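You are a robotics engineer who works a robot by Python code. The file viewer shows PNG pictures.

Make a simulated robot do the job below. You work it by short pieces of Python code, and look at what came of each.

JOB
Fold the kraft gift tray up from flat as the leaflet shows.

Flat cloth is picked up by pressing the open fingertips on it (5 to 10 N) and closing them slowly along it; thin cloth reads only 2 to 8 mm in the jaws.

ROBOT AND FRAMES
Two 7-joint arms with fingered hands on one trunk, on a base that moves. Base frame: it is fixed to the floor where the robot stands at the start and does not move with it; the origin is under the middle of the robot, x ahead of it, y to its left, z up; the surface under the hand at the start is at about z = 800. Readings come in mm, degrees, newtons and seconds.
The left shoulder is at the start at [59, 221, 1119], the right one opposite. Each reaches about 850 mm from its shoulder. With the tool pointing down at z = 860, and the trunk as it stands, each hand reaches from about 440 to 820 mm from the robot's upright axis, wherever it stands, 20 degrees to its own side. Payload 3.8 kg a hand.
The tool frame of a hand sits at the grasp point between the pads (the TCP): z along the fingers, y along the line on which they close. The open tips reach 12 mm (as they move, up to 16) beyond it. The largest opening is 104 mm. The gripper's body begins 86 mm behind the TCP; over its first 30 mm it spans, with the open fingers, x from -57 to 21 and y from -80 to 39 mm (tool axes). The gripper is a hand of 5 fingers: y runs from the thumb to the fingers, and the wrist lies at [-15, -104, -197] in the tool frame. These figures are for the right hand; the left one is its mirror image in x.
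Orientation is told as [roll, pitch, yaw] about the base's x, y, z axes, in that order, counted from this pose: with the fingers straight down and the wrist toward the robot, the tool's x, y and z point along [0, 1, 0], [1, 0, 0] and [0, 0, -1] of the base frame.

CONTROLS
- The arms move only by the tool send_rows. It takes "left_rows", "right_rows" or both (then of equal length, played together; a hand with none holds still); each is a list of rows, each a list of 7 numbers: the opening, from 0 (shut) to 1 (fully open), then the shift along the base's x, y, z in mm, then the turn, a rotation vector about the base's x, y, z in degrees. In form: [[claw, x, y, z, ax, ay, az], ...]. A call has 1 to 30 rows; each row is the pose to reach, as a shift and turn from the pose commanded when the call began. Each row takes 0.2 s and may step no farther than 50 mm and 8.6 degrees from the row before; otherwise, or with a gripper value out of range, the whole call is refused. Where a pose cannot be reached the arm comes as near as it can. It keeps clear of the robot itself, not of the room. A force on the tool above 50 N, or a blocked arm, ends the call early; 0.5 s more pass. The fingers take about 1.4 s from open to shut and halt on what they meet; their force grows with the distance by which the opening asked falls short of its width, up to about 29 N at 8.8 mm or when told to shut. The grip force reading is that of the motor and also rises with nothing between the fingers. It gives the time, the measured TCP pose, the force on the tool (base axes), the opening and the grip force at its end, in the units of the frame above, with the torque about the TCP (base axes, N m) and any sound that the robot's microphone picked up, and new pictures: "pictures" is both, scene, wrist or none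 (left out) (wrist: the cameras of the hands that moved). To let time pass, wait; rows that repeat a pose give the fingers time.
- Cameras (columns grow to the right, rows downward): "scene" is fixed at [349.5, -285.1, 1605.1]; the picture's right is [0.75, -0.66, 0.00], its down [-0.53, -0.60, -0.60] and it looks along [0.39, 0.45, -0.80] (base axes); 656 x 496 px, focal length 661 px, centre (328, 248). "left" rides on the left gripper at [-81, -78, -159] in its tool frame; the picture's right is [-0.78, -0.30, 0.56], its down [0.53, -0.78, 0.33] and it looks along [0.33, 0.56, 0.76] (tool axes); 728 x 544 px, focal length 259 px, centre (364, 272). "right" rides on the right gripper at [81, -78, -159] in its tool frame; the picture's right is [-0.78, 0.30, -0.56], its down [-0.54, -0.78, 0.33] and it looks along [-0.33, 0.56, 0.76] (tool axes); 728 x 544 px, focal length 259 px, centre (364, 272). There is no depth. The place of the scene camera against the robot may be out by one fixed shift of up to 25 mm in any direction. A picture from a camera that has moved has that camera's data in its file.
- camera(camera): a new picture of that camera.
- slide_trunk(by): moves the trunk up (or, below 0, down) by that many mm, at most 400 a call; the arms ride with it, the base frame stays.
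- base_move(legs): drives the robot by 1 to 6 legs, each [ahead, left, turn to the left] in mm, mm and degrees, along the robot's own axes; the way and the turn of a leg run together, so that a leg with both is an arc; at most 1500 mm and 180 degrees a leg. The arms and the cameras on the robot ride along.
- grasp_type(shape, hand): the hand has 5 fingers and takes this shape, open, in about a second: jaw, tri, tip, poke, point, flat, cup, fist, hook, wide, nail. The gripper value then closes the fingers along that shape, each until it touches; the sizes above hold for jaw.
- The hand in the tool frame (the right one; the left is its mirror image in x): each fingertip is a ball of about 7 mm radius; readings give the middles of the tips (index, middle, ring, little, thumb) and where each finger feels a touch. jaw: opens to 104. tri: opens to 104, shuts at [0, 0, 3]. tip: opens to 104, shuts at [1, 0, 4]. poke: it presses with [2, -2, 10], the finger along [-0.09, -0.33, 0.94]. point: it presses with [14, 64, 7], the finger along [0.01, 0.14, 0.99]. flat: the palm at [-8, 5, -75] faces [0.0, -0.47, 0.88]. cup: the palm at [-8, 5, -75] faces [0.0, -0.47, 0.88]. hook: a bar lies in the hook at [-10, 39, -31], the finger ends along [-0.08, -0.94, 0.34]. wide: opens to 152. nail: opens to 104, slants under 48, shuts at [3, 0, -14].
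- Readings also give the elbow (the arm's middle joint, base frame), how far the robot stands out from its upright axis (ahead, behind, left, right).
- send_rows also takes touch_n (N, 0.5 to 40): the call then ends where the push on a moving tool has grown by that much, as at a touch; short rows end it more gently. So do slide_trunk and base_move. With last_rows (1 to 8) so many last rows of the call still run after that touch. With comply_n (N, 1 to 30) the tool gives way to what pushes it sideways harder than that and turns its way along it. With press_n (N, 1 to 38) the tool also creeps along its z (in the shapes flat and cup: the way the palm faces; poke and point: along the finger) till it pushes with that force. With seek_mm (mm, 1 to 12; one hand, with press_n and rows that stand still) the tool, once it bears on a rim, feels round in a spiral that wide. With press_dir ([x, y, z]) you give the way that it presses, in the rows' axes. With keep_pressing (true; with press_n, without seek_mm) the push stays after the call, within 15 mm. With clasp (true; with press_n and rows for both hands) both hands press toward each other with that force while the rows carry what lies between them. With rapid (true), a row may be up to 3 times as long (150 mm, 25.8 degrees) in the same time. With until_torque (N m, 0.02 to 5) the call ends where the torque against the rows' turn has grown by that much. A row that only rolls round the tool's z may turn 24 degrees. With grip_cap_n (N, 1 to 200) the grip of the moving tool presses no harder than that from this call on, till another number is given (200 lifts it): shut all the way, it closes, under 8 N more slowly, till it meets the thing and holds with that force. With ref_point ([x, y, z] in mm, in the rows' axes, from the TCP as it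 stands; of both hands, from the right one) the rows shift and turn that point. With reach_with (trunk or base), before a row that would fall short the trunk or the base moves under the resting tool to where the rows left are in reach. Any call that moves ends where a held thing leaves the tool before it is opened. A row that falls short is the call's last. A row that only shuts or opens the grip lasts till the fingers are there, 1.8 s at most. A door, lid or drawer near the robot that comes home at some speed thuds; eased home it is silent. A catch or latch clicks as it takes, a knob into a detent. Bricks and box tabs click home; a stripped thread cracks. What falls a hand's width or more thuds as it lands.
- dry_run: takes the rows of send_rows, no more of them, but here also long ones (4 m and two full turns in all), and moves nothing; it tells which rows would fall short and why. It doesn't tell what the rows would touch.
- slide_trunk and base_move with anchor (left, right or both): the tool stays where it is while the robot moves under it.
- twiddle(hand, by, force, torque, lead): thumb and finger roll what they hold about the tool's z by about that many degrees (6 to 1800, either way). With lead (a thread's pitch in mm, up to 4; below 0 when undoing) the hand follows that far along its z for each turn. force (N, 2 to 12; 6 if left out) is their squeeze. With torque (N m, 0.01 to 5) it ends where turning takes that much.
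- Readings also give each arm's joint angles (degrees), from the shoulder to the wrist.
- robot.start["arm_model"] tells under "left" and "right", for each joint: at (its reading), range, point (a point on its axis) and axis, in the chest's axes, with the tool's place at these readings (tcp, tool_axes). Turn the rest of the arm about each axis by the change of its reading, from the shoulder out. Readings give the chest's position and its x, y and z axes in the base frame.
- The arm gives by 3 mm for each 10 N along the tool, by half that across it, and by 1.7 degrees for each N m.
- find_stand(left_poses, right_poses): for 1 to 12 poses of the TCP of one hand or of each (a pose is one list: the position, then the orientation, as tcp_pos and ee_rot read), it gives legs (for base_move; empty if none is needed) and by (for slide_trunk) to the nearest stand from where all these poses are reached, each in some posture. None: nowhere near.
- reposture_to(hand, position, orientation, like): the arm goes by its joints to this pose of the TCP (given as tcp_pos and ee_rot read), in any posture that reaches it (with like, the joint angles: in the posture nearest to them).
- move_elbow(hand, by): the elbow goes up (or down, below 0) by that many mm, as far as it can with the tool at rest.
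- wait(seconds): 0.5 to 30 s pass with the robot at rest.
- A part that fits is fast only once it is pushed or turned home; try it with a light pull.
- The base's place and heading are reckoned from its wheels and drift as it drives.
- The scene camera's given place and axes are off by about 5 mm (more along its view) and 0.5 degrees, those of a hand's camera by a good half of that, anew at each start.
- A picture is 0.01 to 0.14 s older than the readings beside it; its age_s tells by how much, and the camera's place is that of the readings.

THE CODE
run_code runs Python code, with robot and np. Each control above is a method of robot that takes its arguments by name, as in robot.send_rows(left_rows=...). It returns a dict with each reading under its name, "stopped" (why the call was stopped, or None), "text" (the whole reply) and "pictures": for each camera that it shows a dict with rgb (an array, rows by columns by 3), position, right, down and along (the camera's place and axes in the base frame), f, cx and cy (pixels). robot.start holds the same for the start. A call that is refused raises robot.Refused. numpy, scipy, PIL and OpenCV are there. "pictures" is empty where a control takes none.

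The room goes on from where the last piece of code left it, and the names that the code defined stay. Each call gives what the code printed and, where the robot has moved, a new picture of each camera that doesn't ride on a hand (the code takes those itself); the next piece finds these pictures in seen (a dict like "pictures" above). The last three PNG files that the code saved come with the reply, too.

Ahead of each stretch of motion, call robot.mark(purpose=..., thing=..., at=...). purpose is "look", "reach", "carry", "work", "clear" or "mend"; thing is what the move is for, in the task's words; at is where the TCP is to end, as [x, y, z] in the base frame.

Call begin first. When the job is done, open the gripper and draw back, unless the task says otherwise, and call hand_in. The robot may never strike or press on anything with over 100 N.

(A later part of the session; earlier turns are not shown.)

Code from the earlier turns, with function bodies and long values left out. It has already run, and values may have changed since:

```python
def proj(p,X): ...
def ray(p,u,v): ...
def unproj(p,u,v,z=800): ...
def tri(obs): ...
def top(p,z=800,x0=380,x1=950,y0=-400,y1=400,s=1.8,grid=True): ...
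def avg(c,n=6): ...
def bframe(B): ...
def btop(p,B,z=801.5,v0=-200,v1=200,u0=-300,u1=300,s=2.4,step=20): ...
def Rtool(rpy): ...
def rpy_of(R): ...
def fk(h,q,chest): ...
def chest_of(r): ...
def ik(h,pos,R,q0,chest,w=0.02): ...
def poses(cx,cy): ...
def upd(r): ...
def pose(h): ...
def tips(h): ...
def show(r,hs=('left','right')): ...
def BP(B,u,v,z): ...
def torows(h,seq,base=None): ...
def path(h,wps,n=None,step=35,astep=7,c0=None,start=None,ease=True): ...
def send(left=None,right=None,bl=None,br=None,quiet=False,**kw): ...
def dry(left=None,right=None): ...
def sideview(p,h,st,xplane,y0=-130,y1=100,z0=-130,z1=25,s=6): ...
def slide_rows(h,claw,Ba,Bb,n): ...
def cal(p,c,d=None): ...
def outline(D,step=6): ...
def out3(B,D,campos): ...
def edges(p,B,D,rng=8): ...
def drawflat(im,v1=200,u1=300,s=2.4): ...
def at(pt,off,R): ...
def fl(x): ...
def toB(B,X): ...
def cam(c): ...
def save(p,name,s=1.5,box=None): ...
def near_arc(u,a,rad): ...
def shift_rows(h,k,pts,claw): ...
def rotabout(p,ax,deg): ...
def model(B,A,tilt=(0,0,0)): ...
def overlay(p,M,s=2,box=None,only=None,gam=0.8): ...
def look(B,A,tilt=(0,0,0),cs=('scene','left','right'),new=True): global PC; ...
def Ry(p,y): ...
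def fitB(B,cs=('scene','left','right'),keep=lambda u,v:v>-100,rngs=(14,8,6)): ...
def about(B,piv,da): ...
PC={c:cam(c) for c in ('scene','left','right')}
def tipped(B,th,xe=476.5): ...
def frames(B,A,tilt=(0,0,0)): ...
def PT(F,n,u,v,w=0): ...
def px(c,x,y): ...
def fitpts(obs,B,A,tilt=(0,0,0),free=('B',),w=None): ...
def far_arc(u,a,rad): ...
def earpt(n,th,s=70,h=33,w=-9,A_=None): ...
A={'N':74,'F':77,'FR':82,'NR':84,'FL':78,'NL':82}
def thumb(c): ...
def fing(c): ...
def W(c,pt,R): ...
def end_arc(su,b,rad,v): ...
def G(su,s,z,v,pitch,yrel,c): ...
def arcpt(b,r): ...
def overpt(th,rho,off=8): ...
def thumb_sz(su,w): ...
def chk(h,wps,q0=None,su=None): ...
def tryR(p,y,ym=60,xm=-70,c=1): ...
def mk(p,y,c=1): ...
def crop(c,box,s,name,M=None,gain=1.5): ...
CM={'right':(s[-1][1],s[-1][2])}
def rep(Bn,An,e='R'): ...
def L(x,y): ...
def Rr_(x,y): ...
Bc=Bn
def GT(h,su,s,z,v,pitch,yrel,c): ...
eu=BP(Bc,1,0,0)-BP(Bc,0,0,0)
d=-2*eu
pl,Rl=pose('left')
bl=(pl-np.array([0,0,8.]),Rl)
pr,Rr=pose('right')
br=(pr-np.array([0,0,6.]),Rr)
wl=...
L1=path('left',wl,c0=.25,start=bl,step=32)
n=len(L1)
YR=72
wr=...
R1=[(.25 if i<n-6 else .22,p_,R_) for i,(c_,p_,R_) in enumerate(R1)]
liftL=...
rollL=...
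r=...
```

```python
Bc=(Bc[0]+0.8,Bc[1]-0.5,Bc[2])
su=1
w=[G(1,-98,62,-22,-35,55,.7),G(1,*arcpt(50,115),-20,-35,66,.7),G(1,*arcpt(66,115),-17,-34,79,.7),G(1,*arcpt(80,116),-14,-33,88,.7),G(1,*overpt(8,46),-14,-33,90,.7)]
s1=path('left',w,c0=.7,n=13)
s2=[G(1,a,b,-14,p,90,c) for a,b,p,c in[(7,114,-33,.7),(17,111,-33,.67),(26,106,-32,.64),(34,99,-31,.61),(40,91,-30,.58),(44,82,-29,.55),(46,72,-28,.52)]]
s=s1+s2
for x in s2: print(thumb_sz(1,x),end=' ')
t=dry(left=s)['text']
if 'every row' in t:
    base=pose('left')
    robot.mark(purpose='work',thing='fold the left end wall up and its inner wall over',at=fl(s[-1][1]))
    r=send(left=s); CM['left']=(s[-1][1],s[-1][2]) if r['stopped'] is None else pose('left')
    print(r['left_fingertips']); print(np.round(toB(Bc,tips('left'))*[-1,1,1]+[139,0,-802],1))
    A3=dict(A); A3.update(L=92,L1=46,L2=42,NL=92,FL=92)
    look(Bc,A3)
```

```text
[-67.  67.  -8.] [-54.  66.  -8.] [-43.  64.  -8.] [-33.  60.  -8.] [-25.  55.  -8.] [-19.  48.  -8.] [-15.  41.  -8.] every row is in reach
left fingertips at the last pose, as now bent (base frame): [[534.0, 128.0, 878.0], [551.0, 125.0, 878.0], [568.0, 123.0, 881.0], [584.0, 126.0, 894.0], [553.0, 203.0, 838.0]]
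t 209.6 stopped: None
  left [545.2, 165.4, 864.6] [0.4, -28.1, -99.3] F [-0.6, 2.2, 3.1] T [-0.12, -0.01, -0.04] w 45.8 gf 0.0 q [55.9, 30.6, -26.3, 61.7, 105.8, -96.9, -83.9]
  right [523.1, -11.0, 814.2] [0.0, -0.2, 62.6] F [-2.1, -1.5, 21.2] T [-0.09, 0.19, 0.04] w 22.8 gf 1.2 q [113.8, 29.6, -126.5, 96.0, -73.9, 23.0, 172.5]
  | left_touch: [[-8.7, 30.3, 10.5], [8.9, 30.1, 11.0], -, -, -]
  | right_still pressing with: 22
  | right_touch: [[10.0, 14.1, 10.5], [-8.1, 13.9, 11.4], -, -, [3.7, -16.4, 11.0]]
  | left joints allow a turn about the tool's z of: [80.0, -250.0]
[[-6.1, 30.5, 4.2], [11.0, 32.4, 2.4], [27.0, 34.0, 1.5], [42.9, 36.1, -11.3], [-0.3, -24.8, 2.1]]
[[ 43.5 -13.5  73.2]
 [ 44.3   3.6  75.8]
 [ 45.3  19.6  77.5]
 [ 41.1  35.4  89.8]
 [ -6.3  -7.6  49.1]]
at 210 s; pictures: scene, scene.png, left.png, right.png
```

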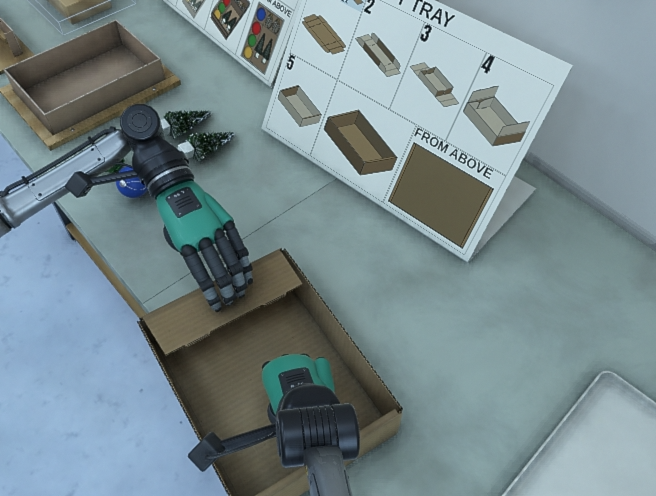

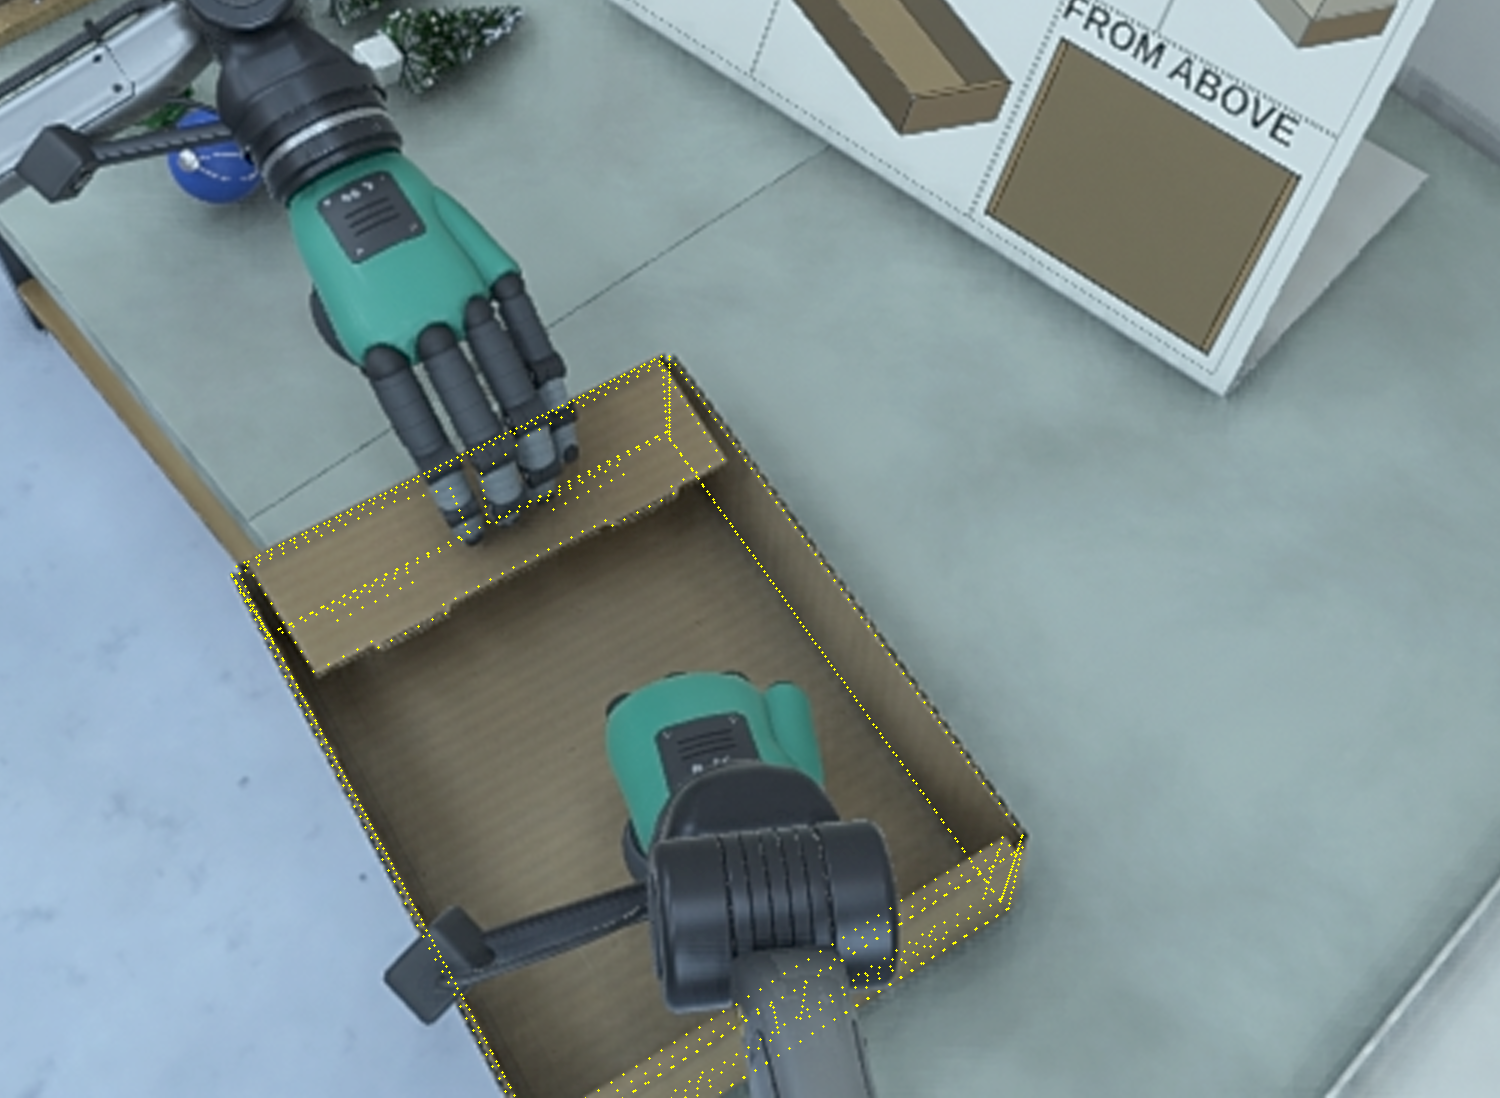

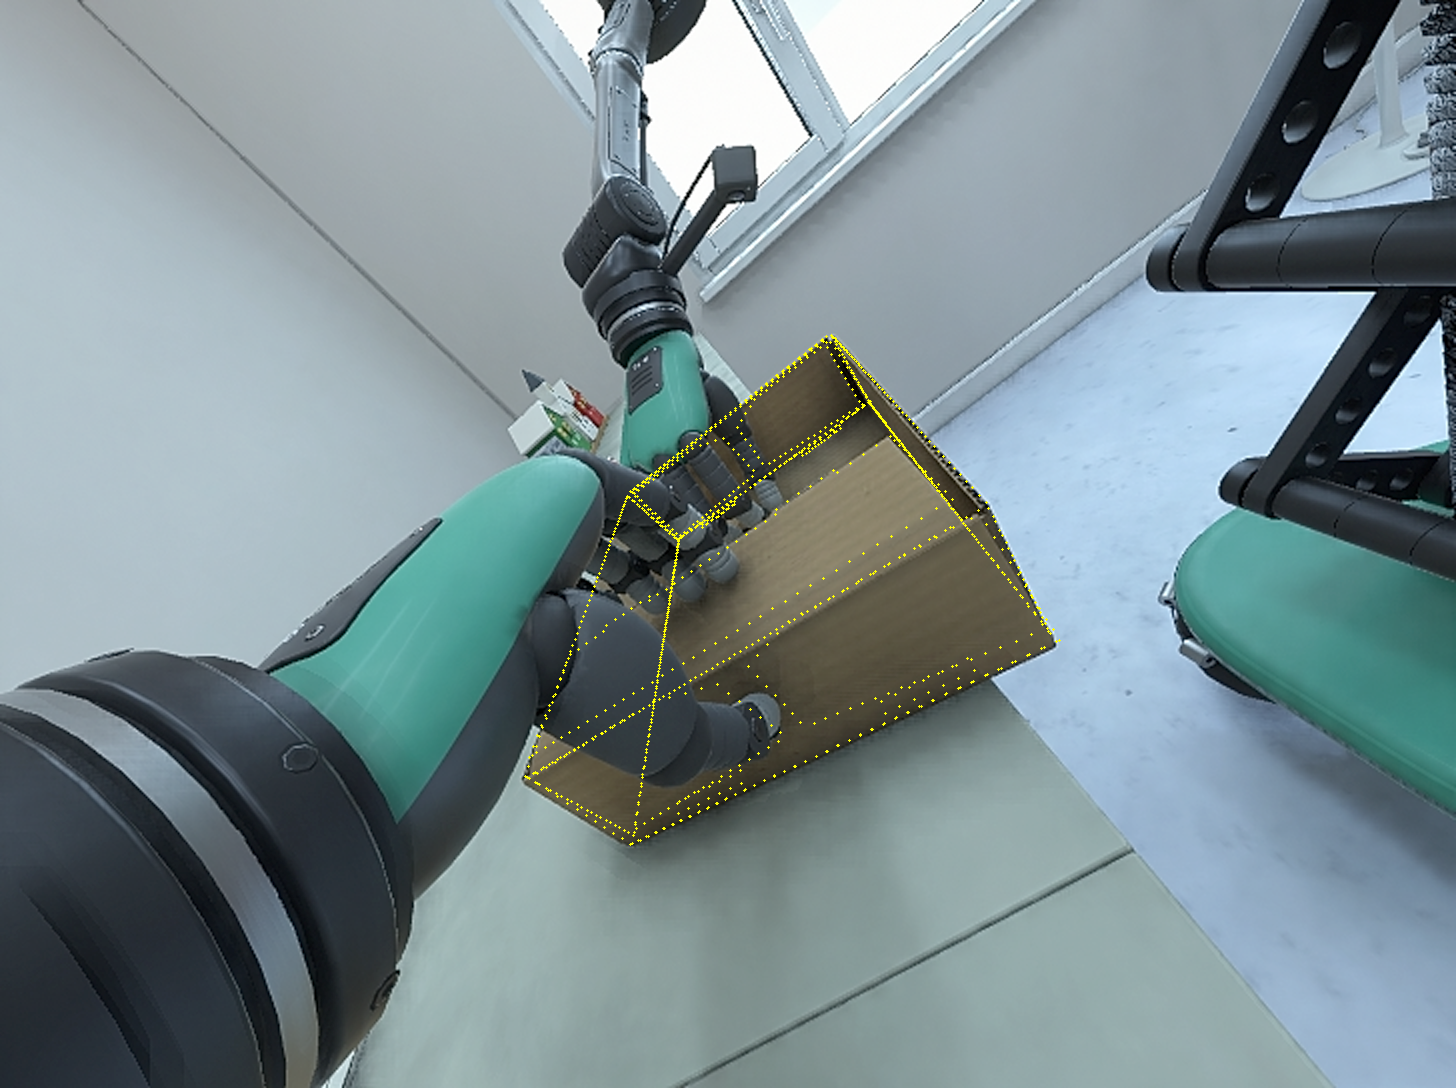

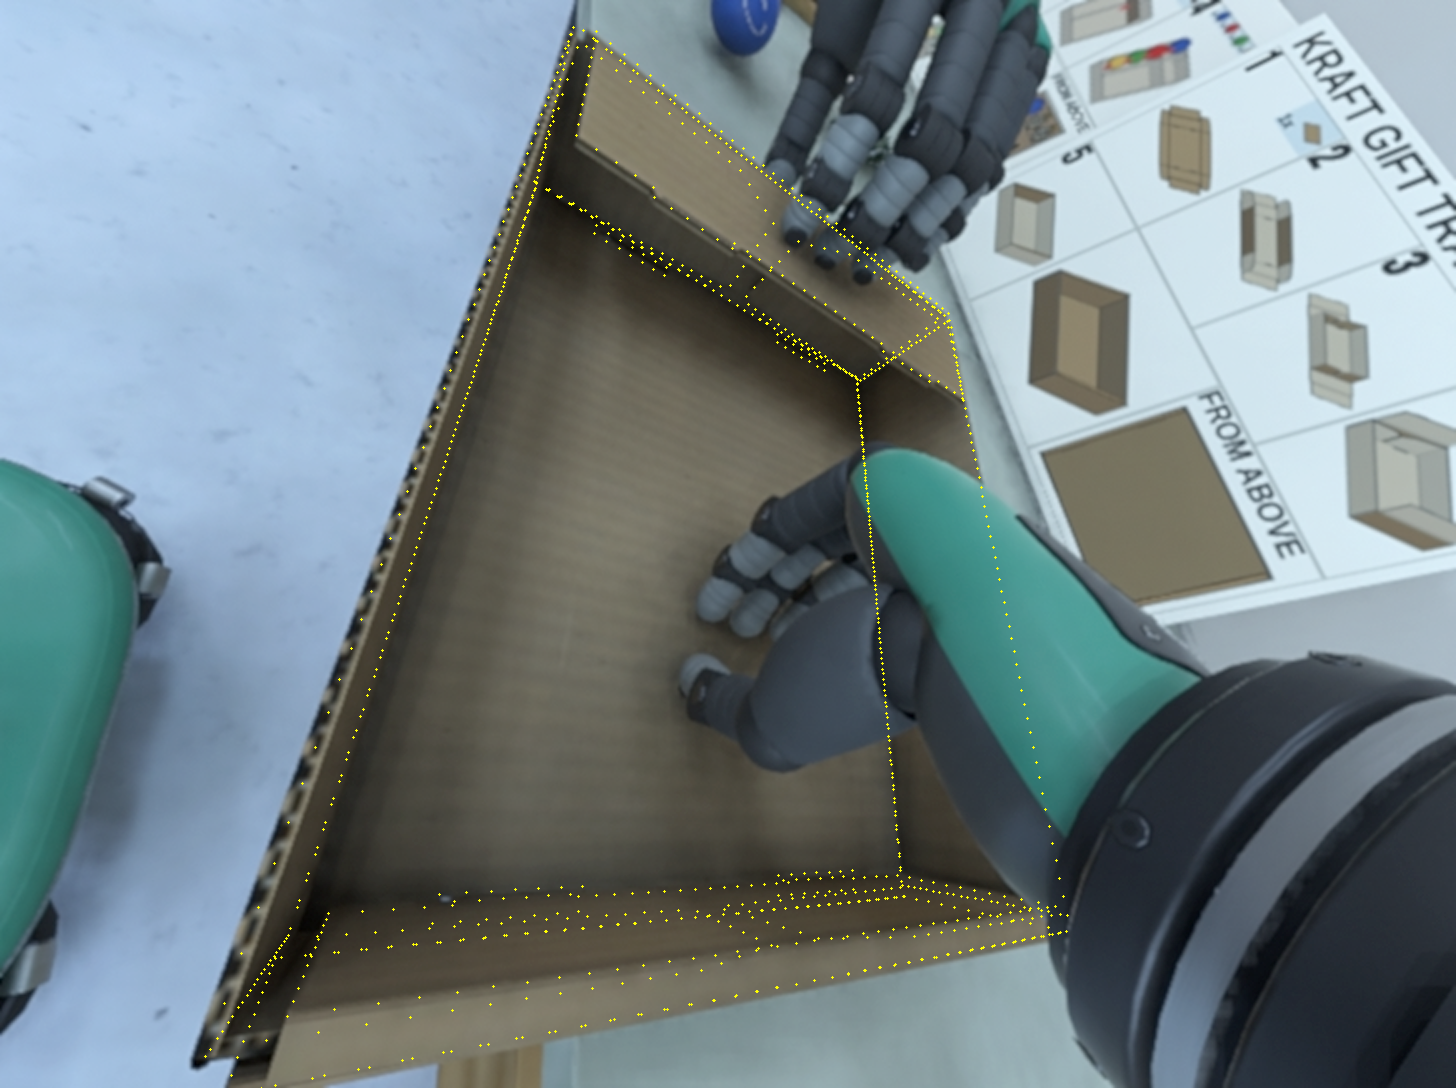

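```python
PC['right']=cal(avg('right',8),'right')
crop('right',(260,40,500,230),6,'a.png',gain=3.2)
crop('right',(260,40,500,230),6,'b.png',model(Bc,A3),gain=3.2)
```

```text
at 210 s; pictures: a.png, b.png
```

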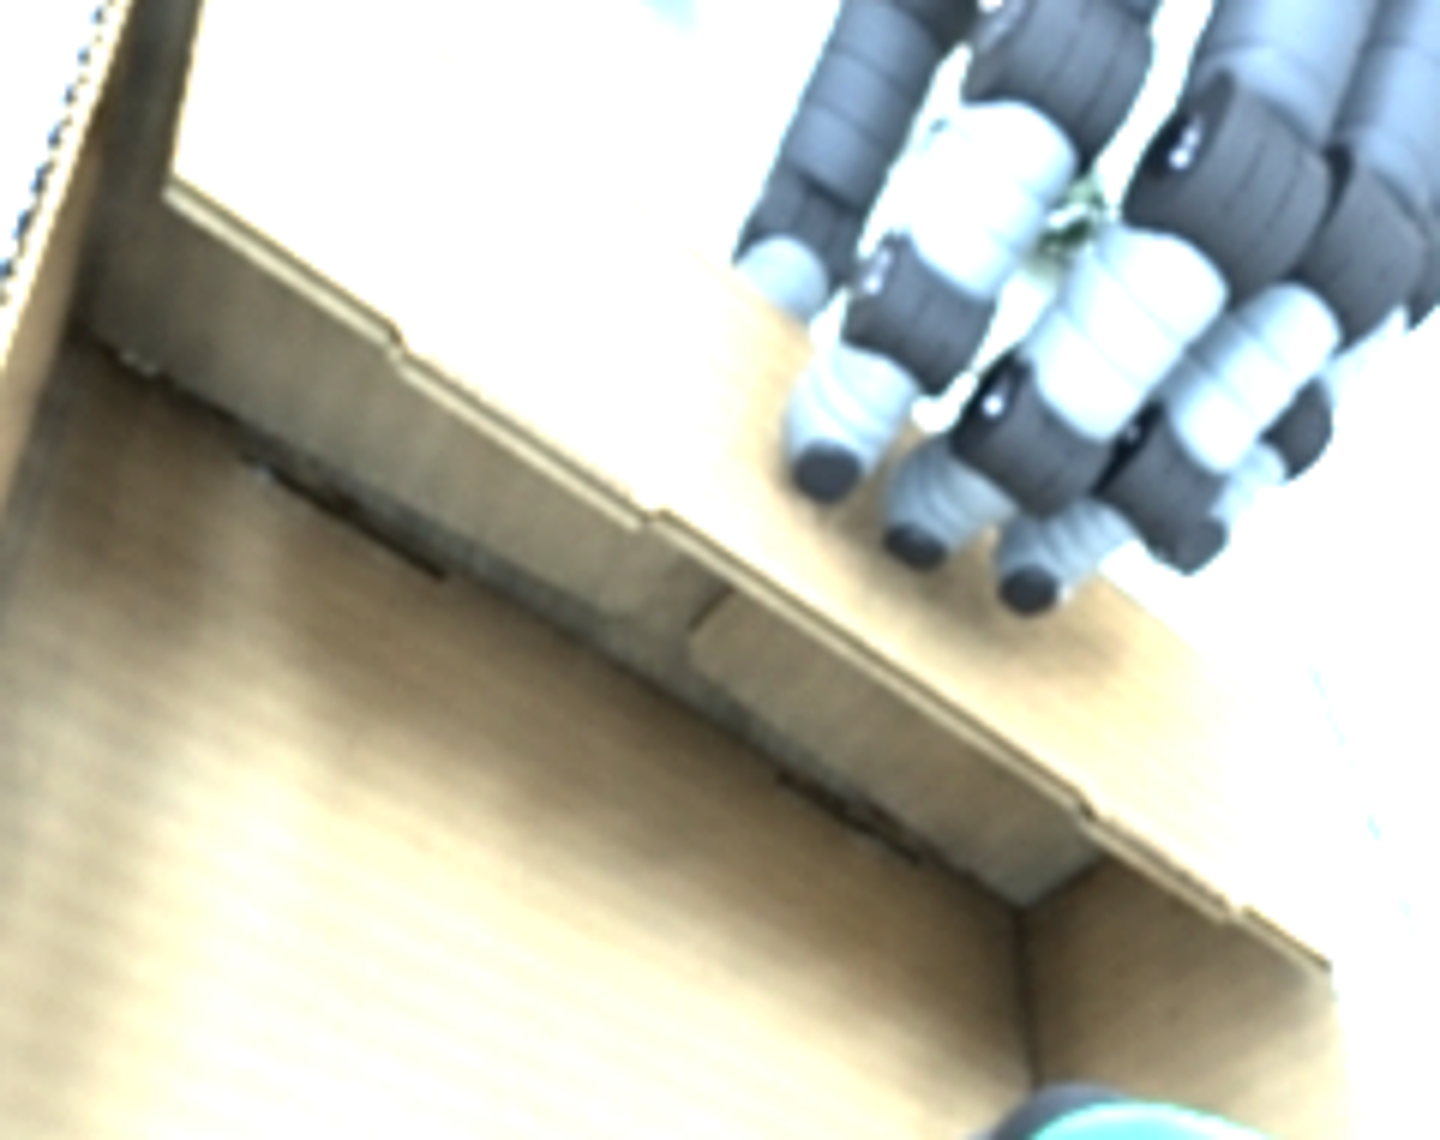

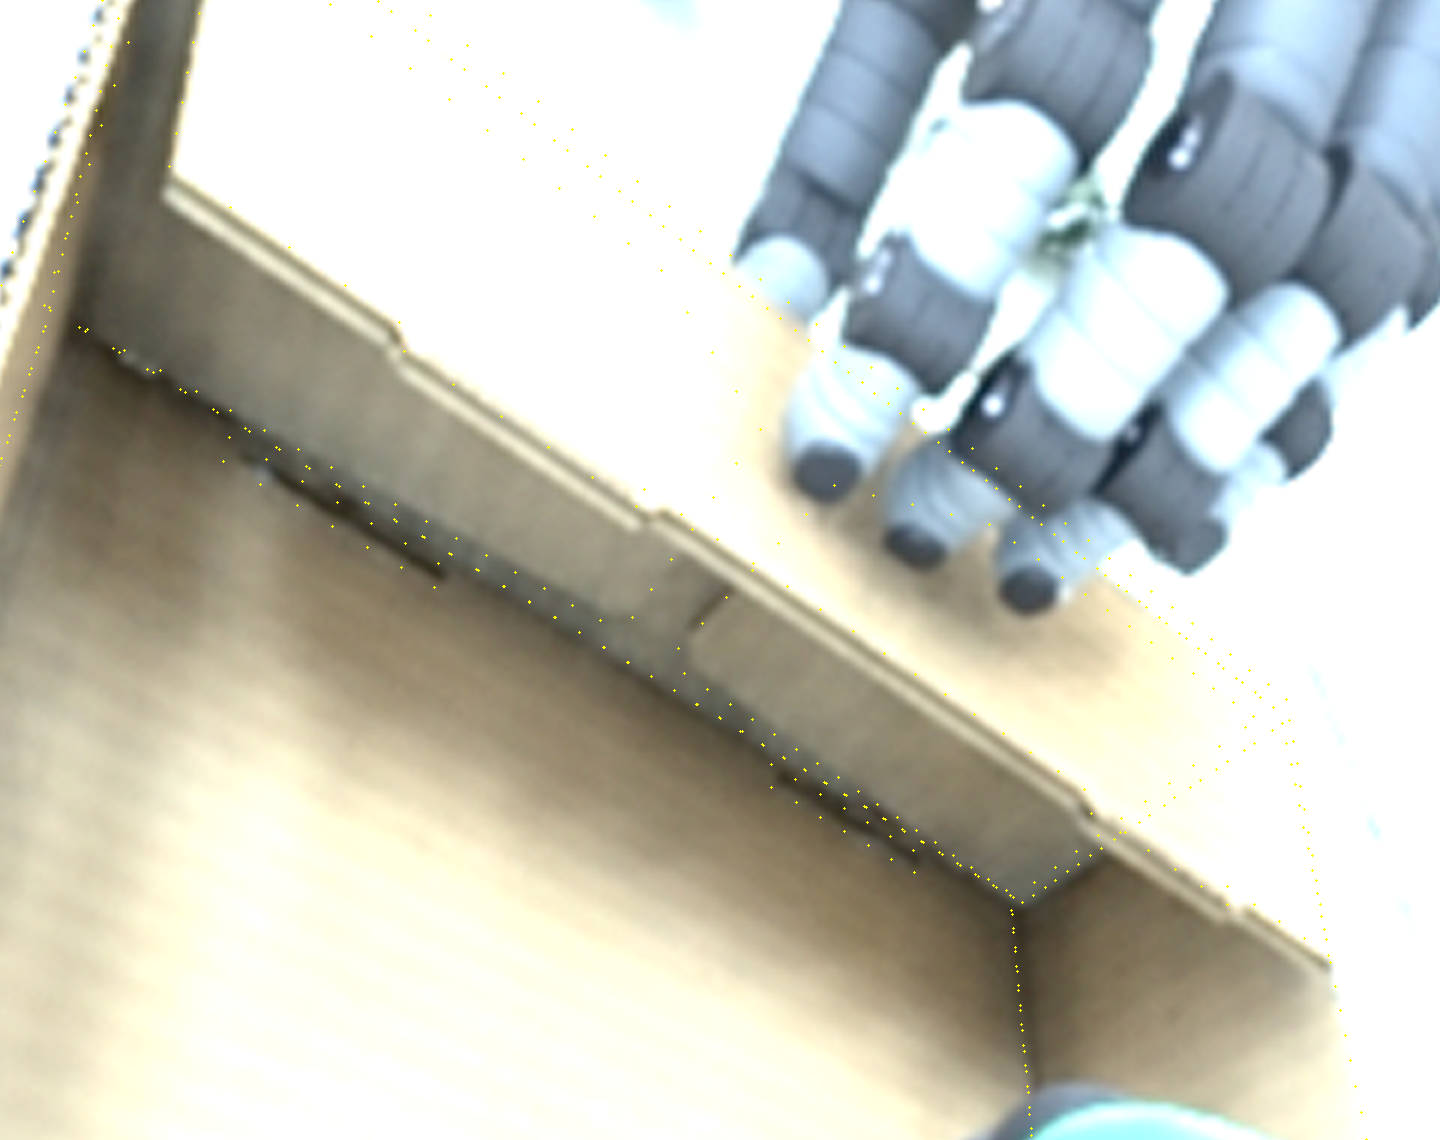

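```python
s=[G(1,a,b,-14,p,90,c) for a,b,p,c in[(47,62,-23,.48),(47,51,-18,.44),(44,40,-12,.40),(41,29,-6,.355),(37,20,0,.31),(33,15,4,.265),(27,13,5,.2),(19,13,3,.12),(9,14,0,0),(8,15,-2,0),(7,17,-4,0),(5,18,-6,0),(3.5,18,-6,0),(2.5,18,-6,0),(2.5,18,-6,0),(2.5,18,-6,0)]]
for x in s: print(thumb_sz(1,x),end=' ')
t=robot.dry_run(left_rows=torows('left',s,CM['left']))['text'].split('\n')[0]; print(t)
if 'every row' in t:
    robot.mark(purpose='work',thing='fold the left inner wall down and press it out against the ears',at=fl(s[-1][1]))
    r=send(left=s,bl=CM['left']); CM['left']=(s[-1][1],s[-1][2]) if r['stopped'] is None else pose('left')
    print(r['left_fingertips']); print(np.round(toB(Bc,tips('left'))*[-1,1,1]+[139,0,-802],1))
    A3=dict(A); A3.update(L=90,L1=78,L2=101,NL=90,FL=90)
    look(Bc,A3,cs=('scene','left'))
    crop('right',(260,0,500,230),5,'a.png',gain=2.5)
```

```text
[-13.  38.  -8.] [-11.  34.  -8.] [-11.  30.  -8.] [-10.  25.  -8.] [-10.  21.  -8.] [-9. 19. -8.] [-8. 17. -8.] [-8. 16. -8.] [-6. 15. -8.] [-7. 16. -8.] [-8. 17. -8.] [-10.  18.  -8.] [-11.  18.  -8.] [-12.  18.  -8.] [-12.  18.  -8.] [-12.  18.  -8.] every row is in reach
t 213.5 stopped: None
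  left [547.8, 180.9, 824.0] [-0.1, -5.8, -99.7] F [-2.2, -9.7, 0.4] T [-0.05, 0.0, -0.07] w 26.9 gf 18.7 q [58.1, 32.9, -35.1, 69.0, 90.2, -93.9, -78.9]
  right [523.0, -8.9, 813.4] [0.1, -0.9, 62.8] F [1.0, 3.8, 21.5] T [0.15, 0.04, 0.02] w 23.2 gf 1.3 q [113.7, 29.6, -126.4, 96.0, -74.1, 22.3, 172.6]
  | left_mean force: [-1.31, -10.17, -0.31]
  | left_touch: [[-6.4, 19.4, 4.2], [11.1, 20.0, 5.7], [27.9, 17.8, 1.5], [42.2, 15.2, -11.0], [-0.4, -4.1, 1.4]]
  | right_mean force: [-0.23, 3.28, 21.31]
  | right_still pressing with: 22
  | right_touch: [[9.2, 16.8, 11.2], [-9.1, 14.7, 10.9], -, -, [5.1, -14.8, 9.7]]
  | left joints allow a turn about the tool's z of: [90.0, -160.0]
[[-7.0, 24.6, 3.9], [10.8, 24.1, 3.8], [28.2, 24.3, 0.0], [42.3, 20.5, -13.6], [-1.0, -9.7, -0.7]]
[[ 23.7 -14.5  20.6]
 [ 23.3   3.3  20.6]
 [ 23.3  20.7  24.4]
 [ 18.3  34.9  37.5]
 [-10.9  -8.1  21.7]]
at 213 s; pictures: scene, scene.png, left.png, a.png
```

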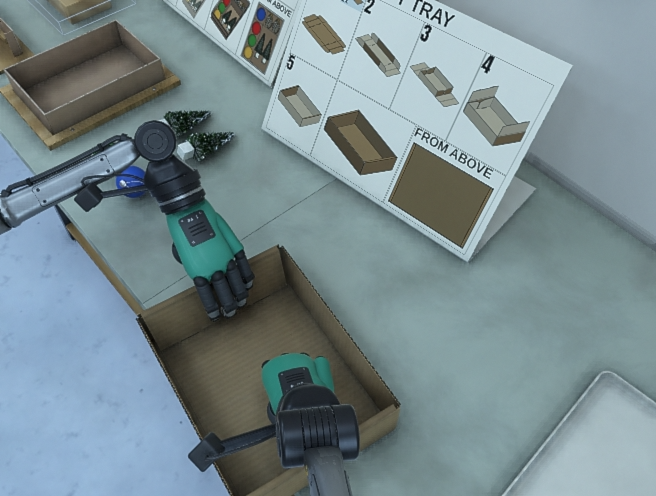

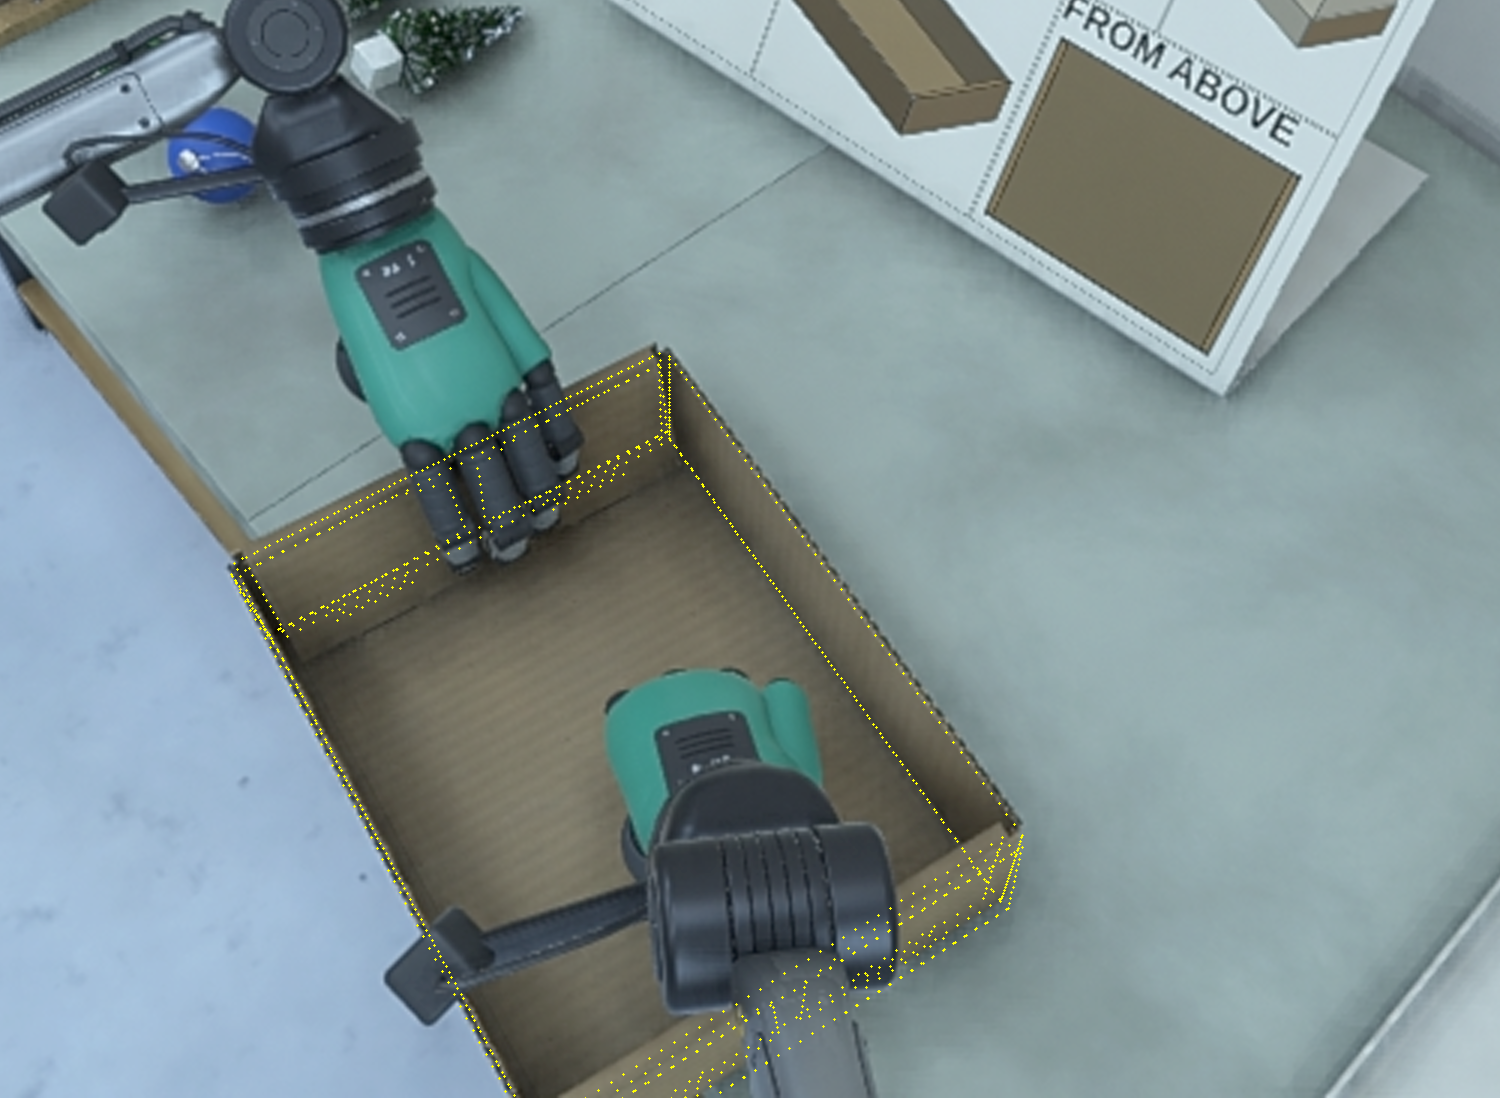

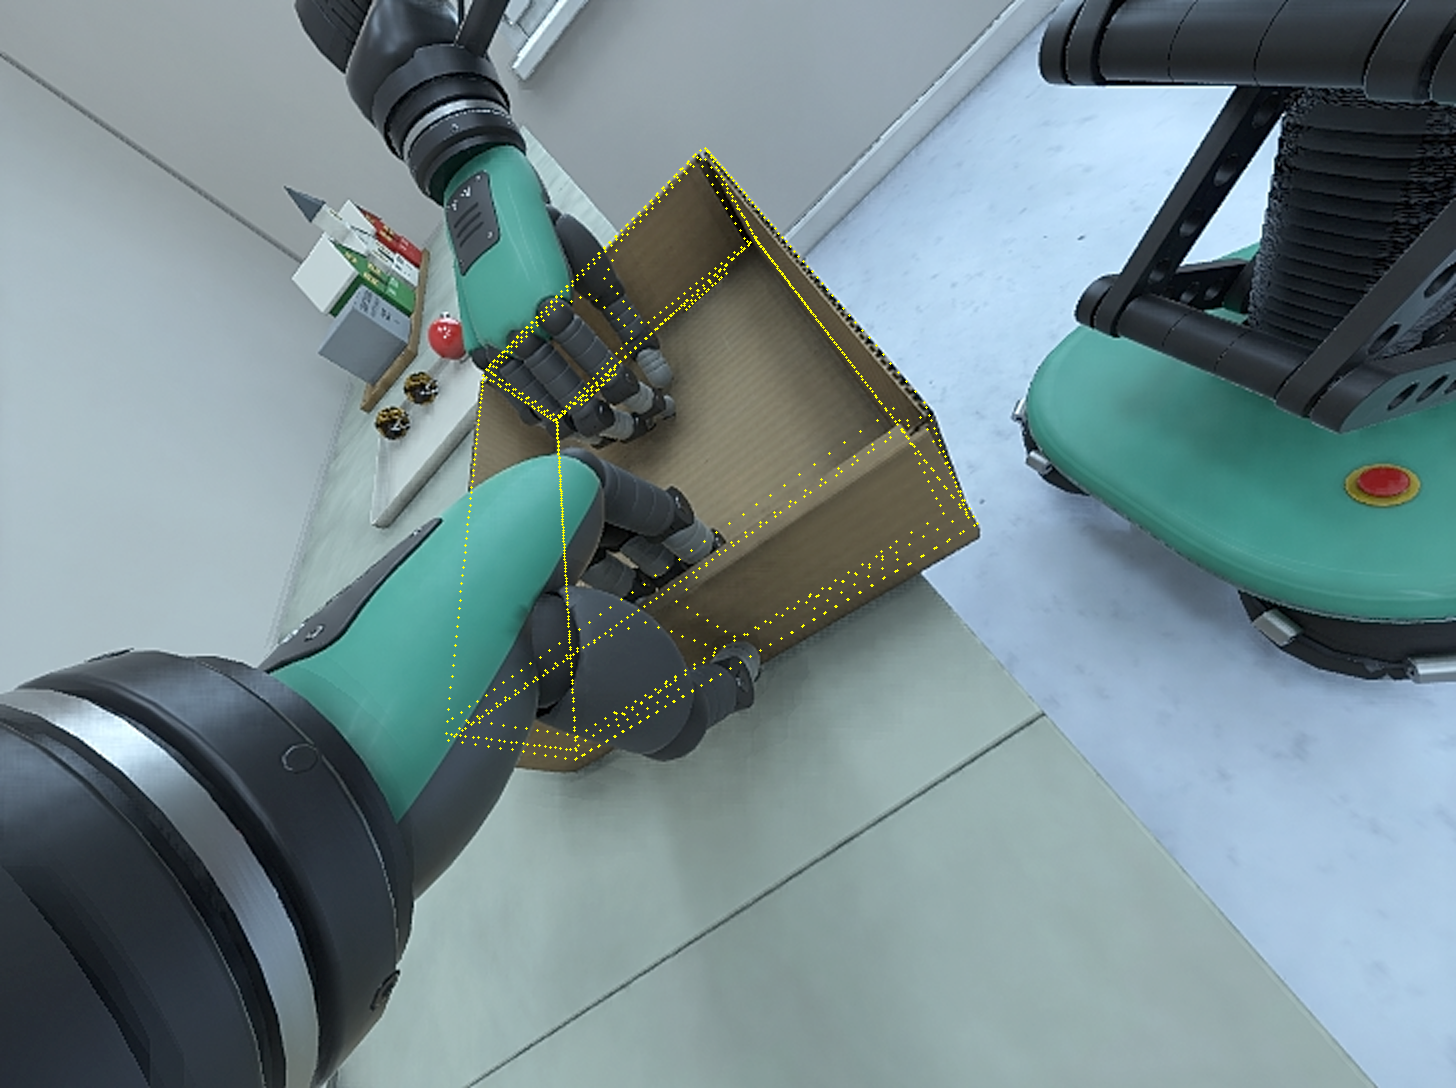

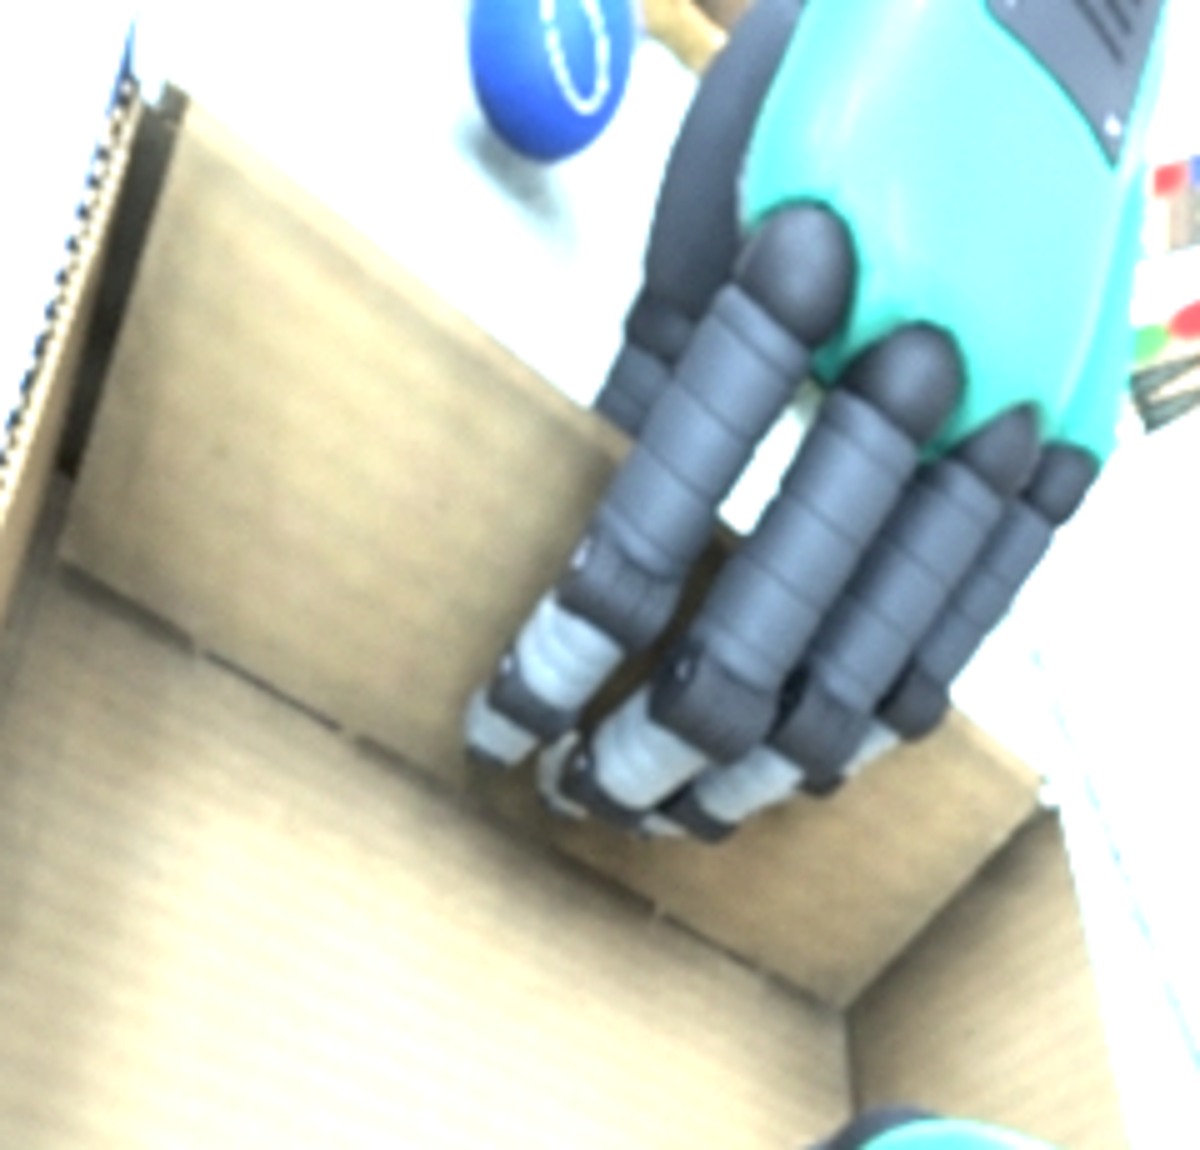

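```python
eu=BP(Bc,1,0,0)-BP(Bc,0,0,0)
Bc=(Bc[0]+3*eu[0],Bc[1]+3*eu[1],Bc[2])
s=[G(1,a,b,-14,p,90,c) for a,b,p,c in[(25,18,-4,.2),(36,16,0,.31),(37,13,4,.32),(37,12,5,.32),(29,12,5,.22),(19,12,3,.12),(9,13,0,0),(8,15,-2,0),(7,17,-4,0),(6,19,-6,0),(5,20,-7,0),(4,20,-8,0),(3,20,-8,0),(3,20,-8,0),(3,20,-8,0)]]
robot.mark(purpose='work',thing='press the left inner wall out against the ears',at=fl(s[-1][1]))
r=send(left=s,bl=CM['left']); CM['left']=(s[-1][1],s[-1][2]) if r['stopped'] is None else pose('left')
print(r['left_fingertips']); print(np.round(toB(Bc,tips('left'))*[-1,1,1]+[139,0,-802],1))
look(Bc,A3,cs=('scene',))
crop('right',(260,0,500,230),5,'a.png',gain=2.2)
```

```text
t 217.0 stopped: None
  left [547.9, 184.8, 823.2] [-0.2, -7.7, -100.0] F [0.1, -5.2, -8.4] T [0.12, 0.07, -0.2] w 13.3 gf 30.0 q [58.4, 33.3, -35.6, 67.2, 92.6, -93.9, -80.7]
  right [525.1, -10.1, 814.9] [0.3, -0.9, 62.9] F [-0.9, 1.2, 24.0] T [0.15, 0.05, -0.01] w 22.5 gf 1.2 q [113.5, 29.8, -126.2, 96.0, -73.8, 22.5, 172.3]
  | left_mean force: [-0.71, -4.86, -8.33]
  | left_touch: [[-6.4, 9.6, 2.9], [10.5, 10.0, 1.6], [27.1, 10.0, -0.5], [42.7, 11.7, -12.4], [-0.5, 1.6, 0.3]]
  | right_mean force: [-1.08, 1.99, 22.61]
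  | right_still pressing with: 22
  | right_touch: [[8.5, 16.2, 11.1], [-9.3, 13.8, 10.1], -, -, [5.2, -16.2, 11.1]]
  | left joints allow a turn about the tool's z of: [90.0, -160.0]
[[-6.3, 14.4, 3.2], [9.7, 14.9, 3.5], [28.1, 14.2, -0.3], [43.2, 15.7, -11.9], [-0.9, -3.7, -0.3]]
[[ 12.6 -14.3  20. ]
 [ 13.4   1.7  19.7]
 [ 12.5  20.1  23.3]
 [ 12.6  35.3  34.9]
 [ -5.7  -8.6  21. ]]
at 217 s; pictures: scene, scene.png, a.png
```

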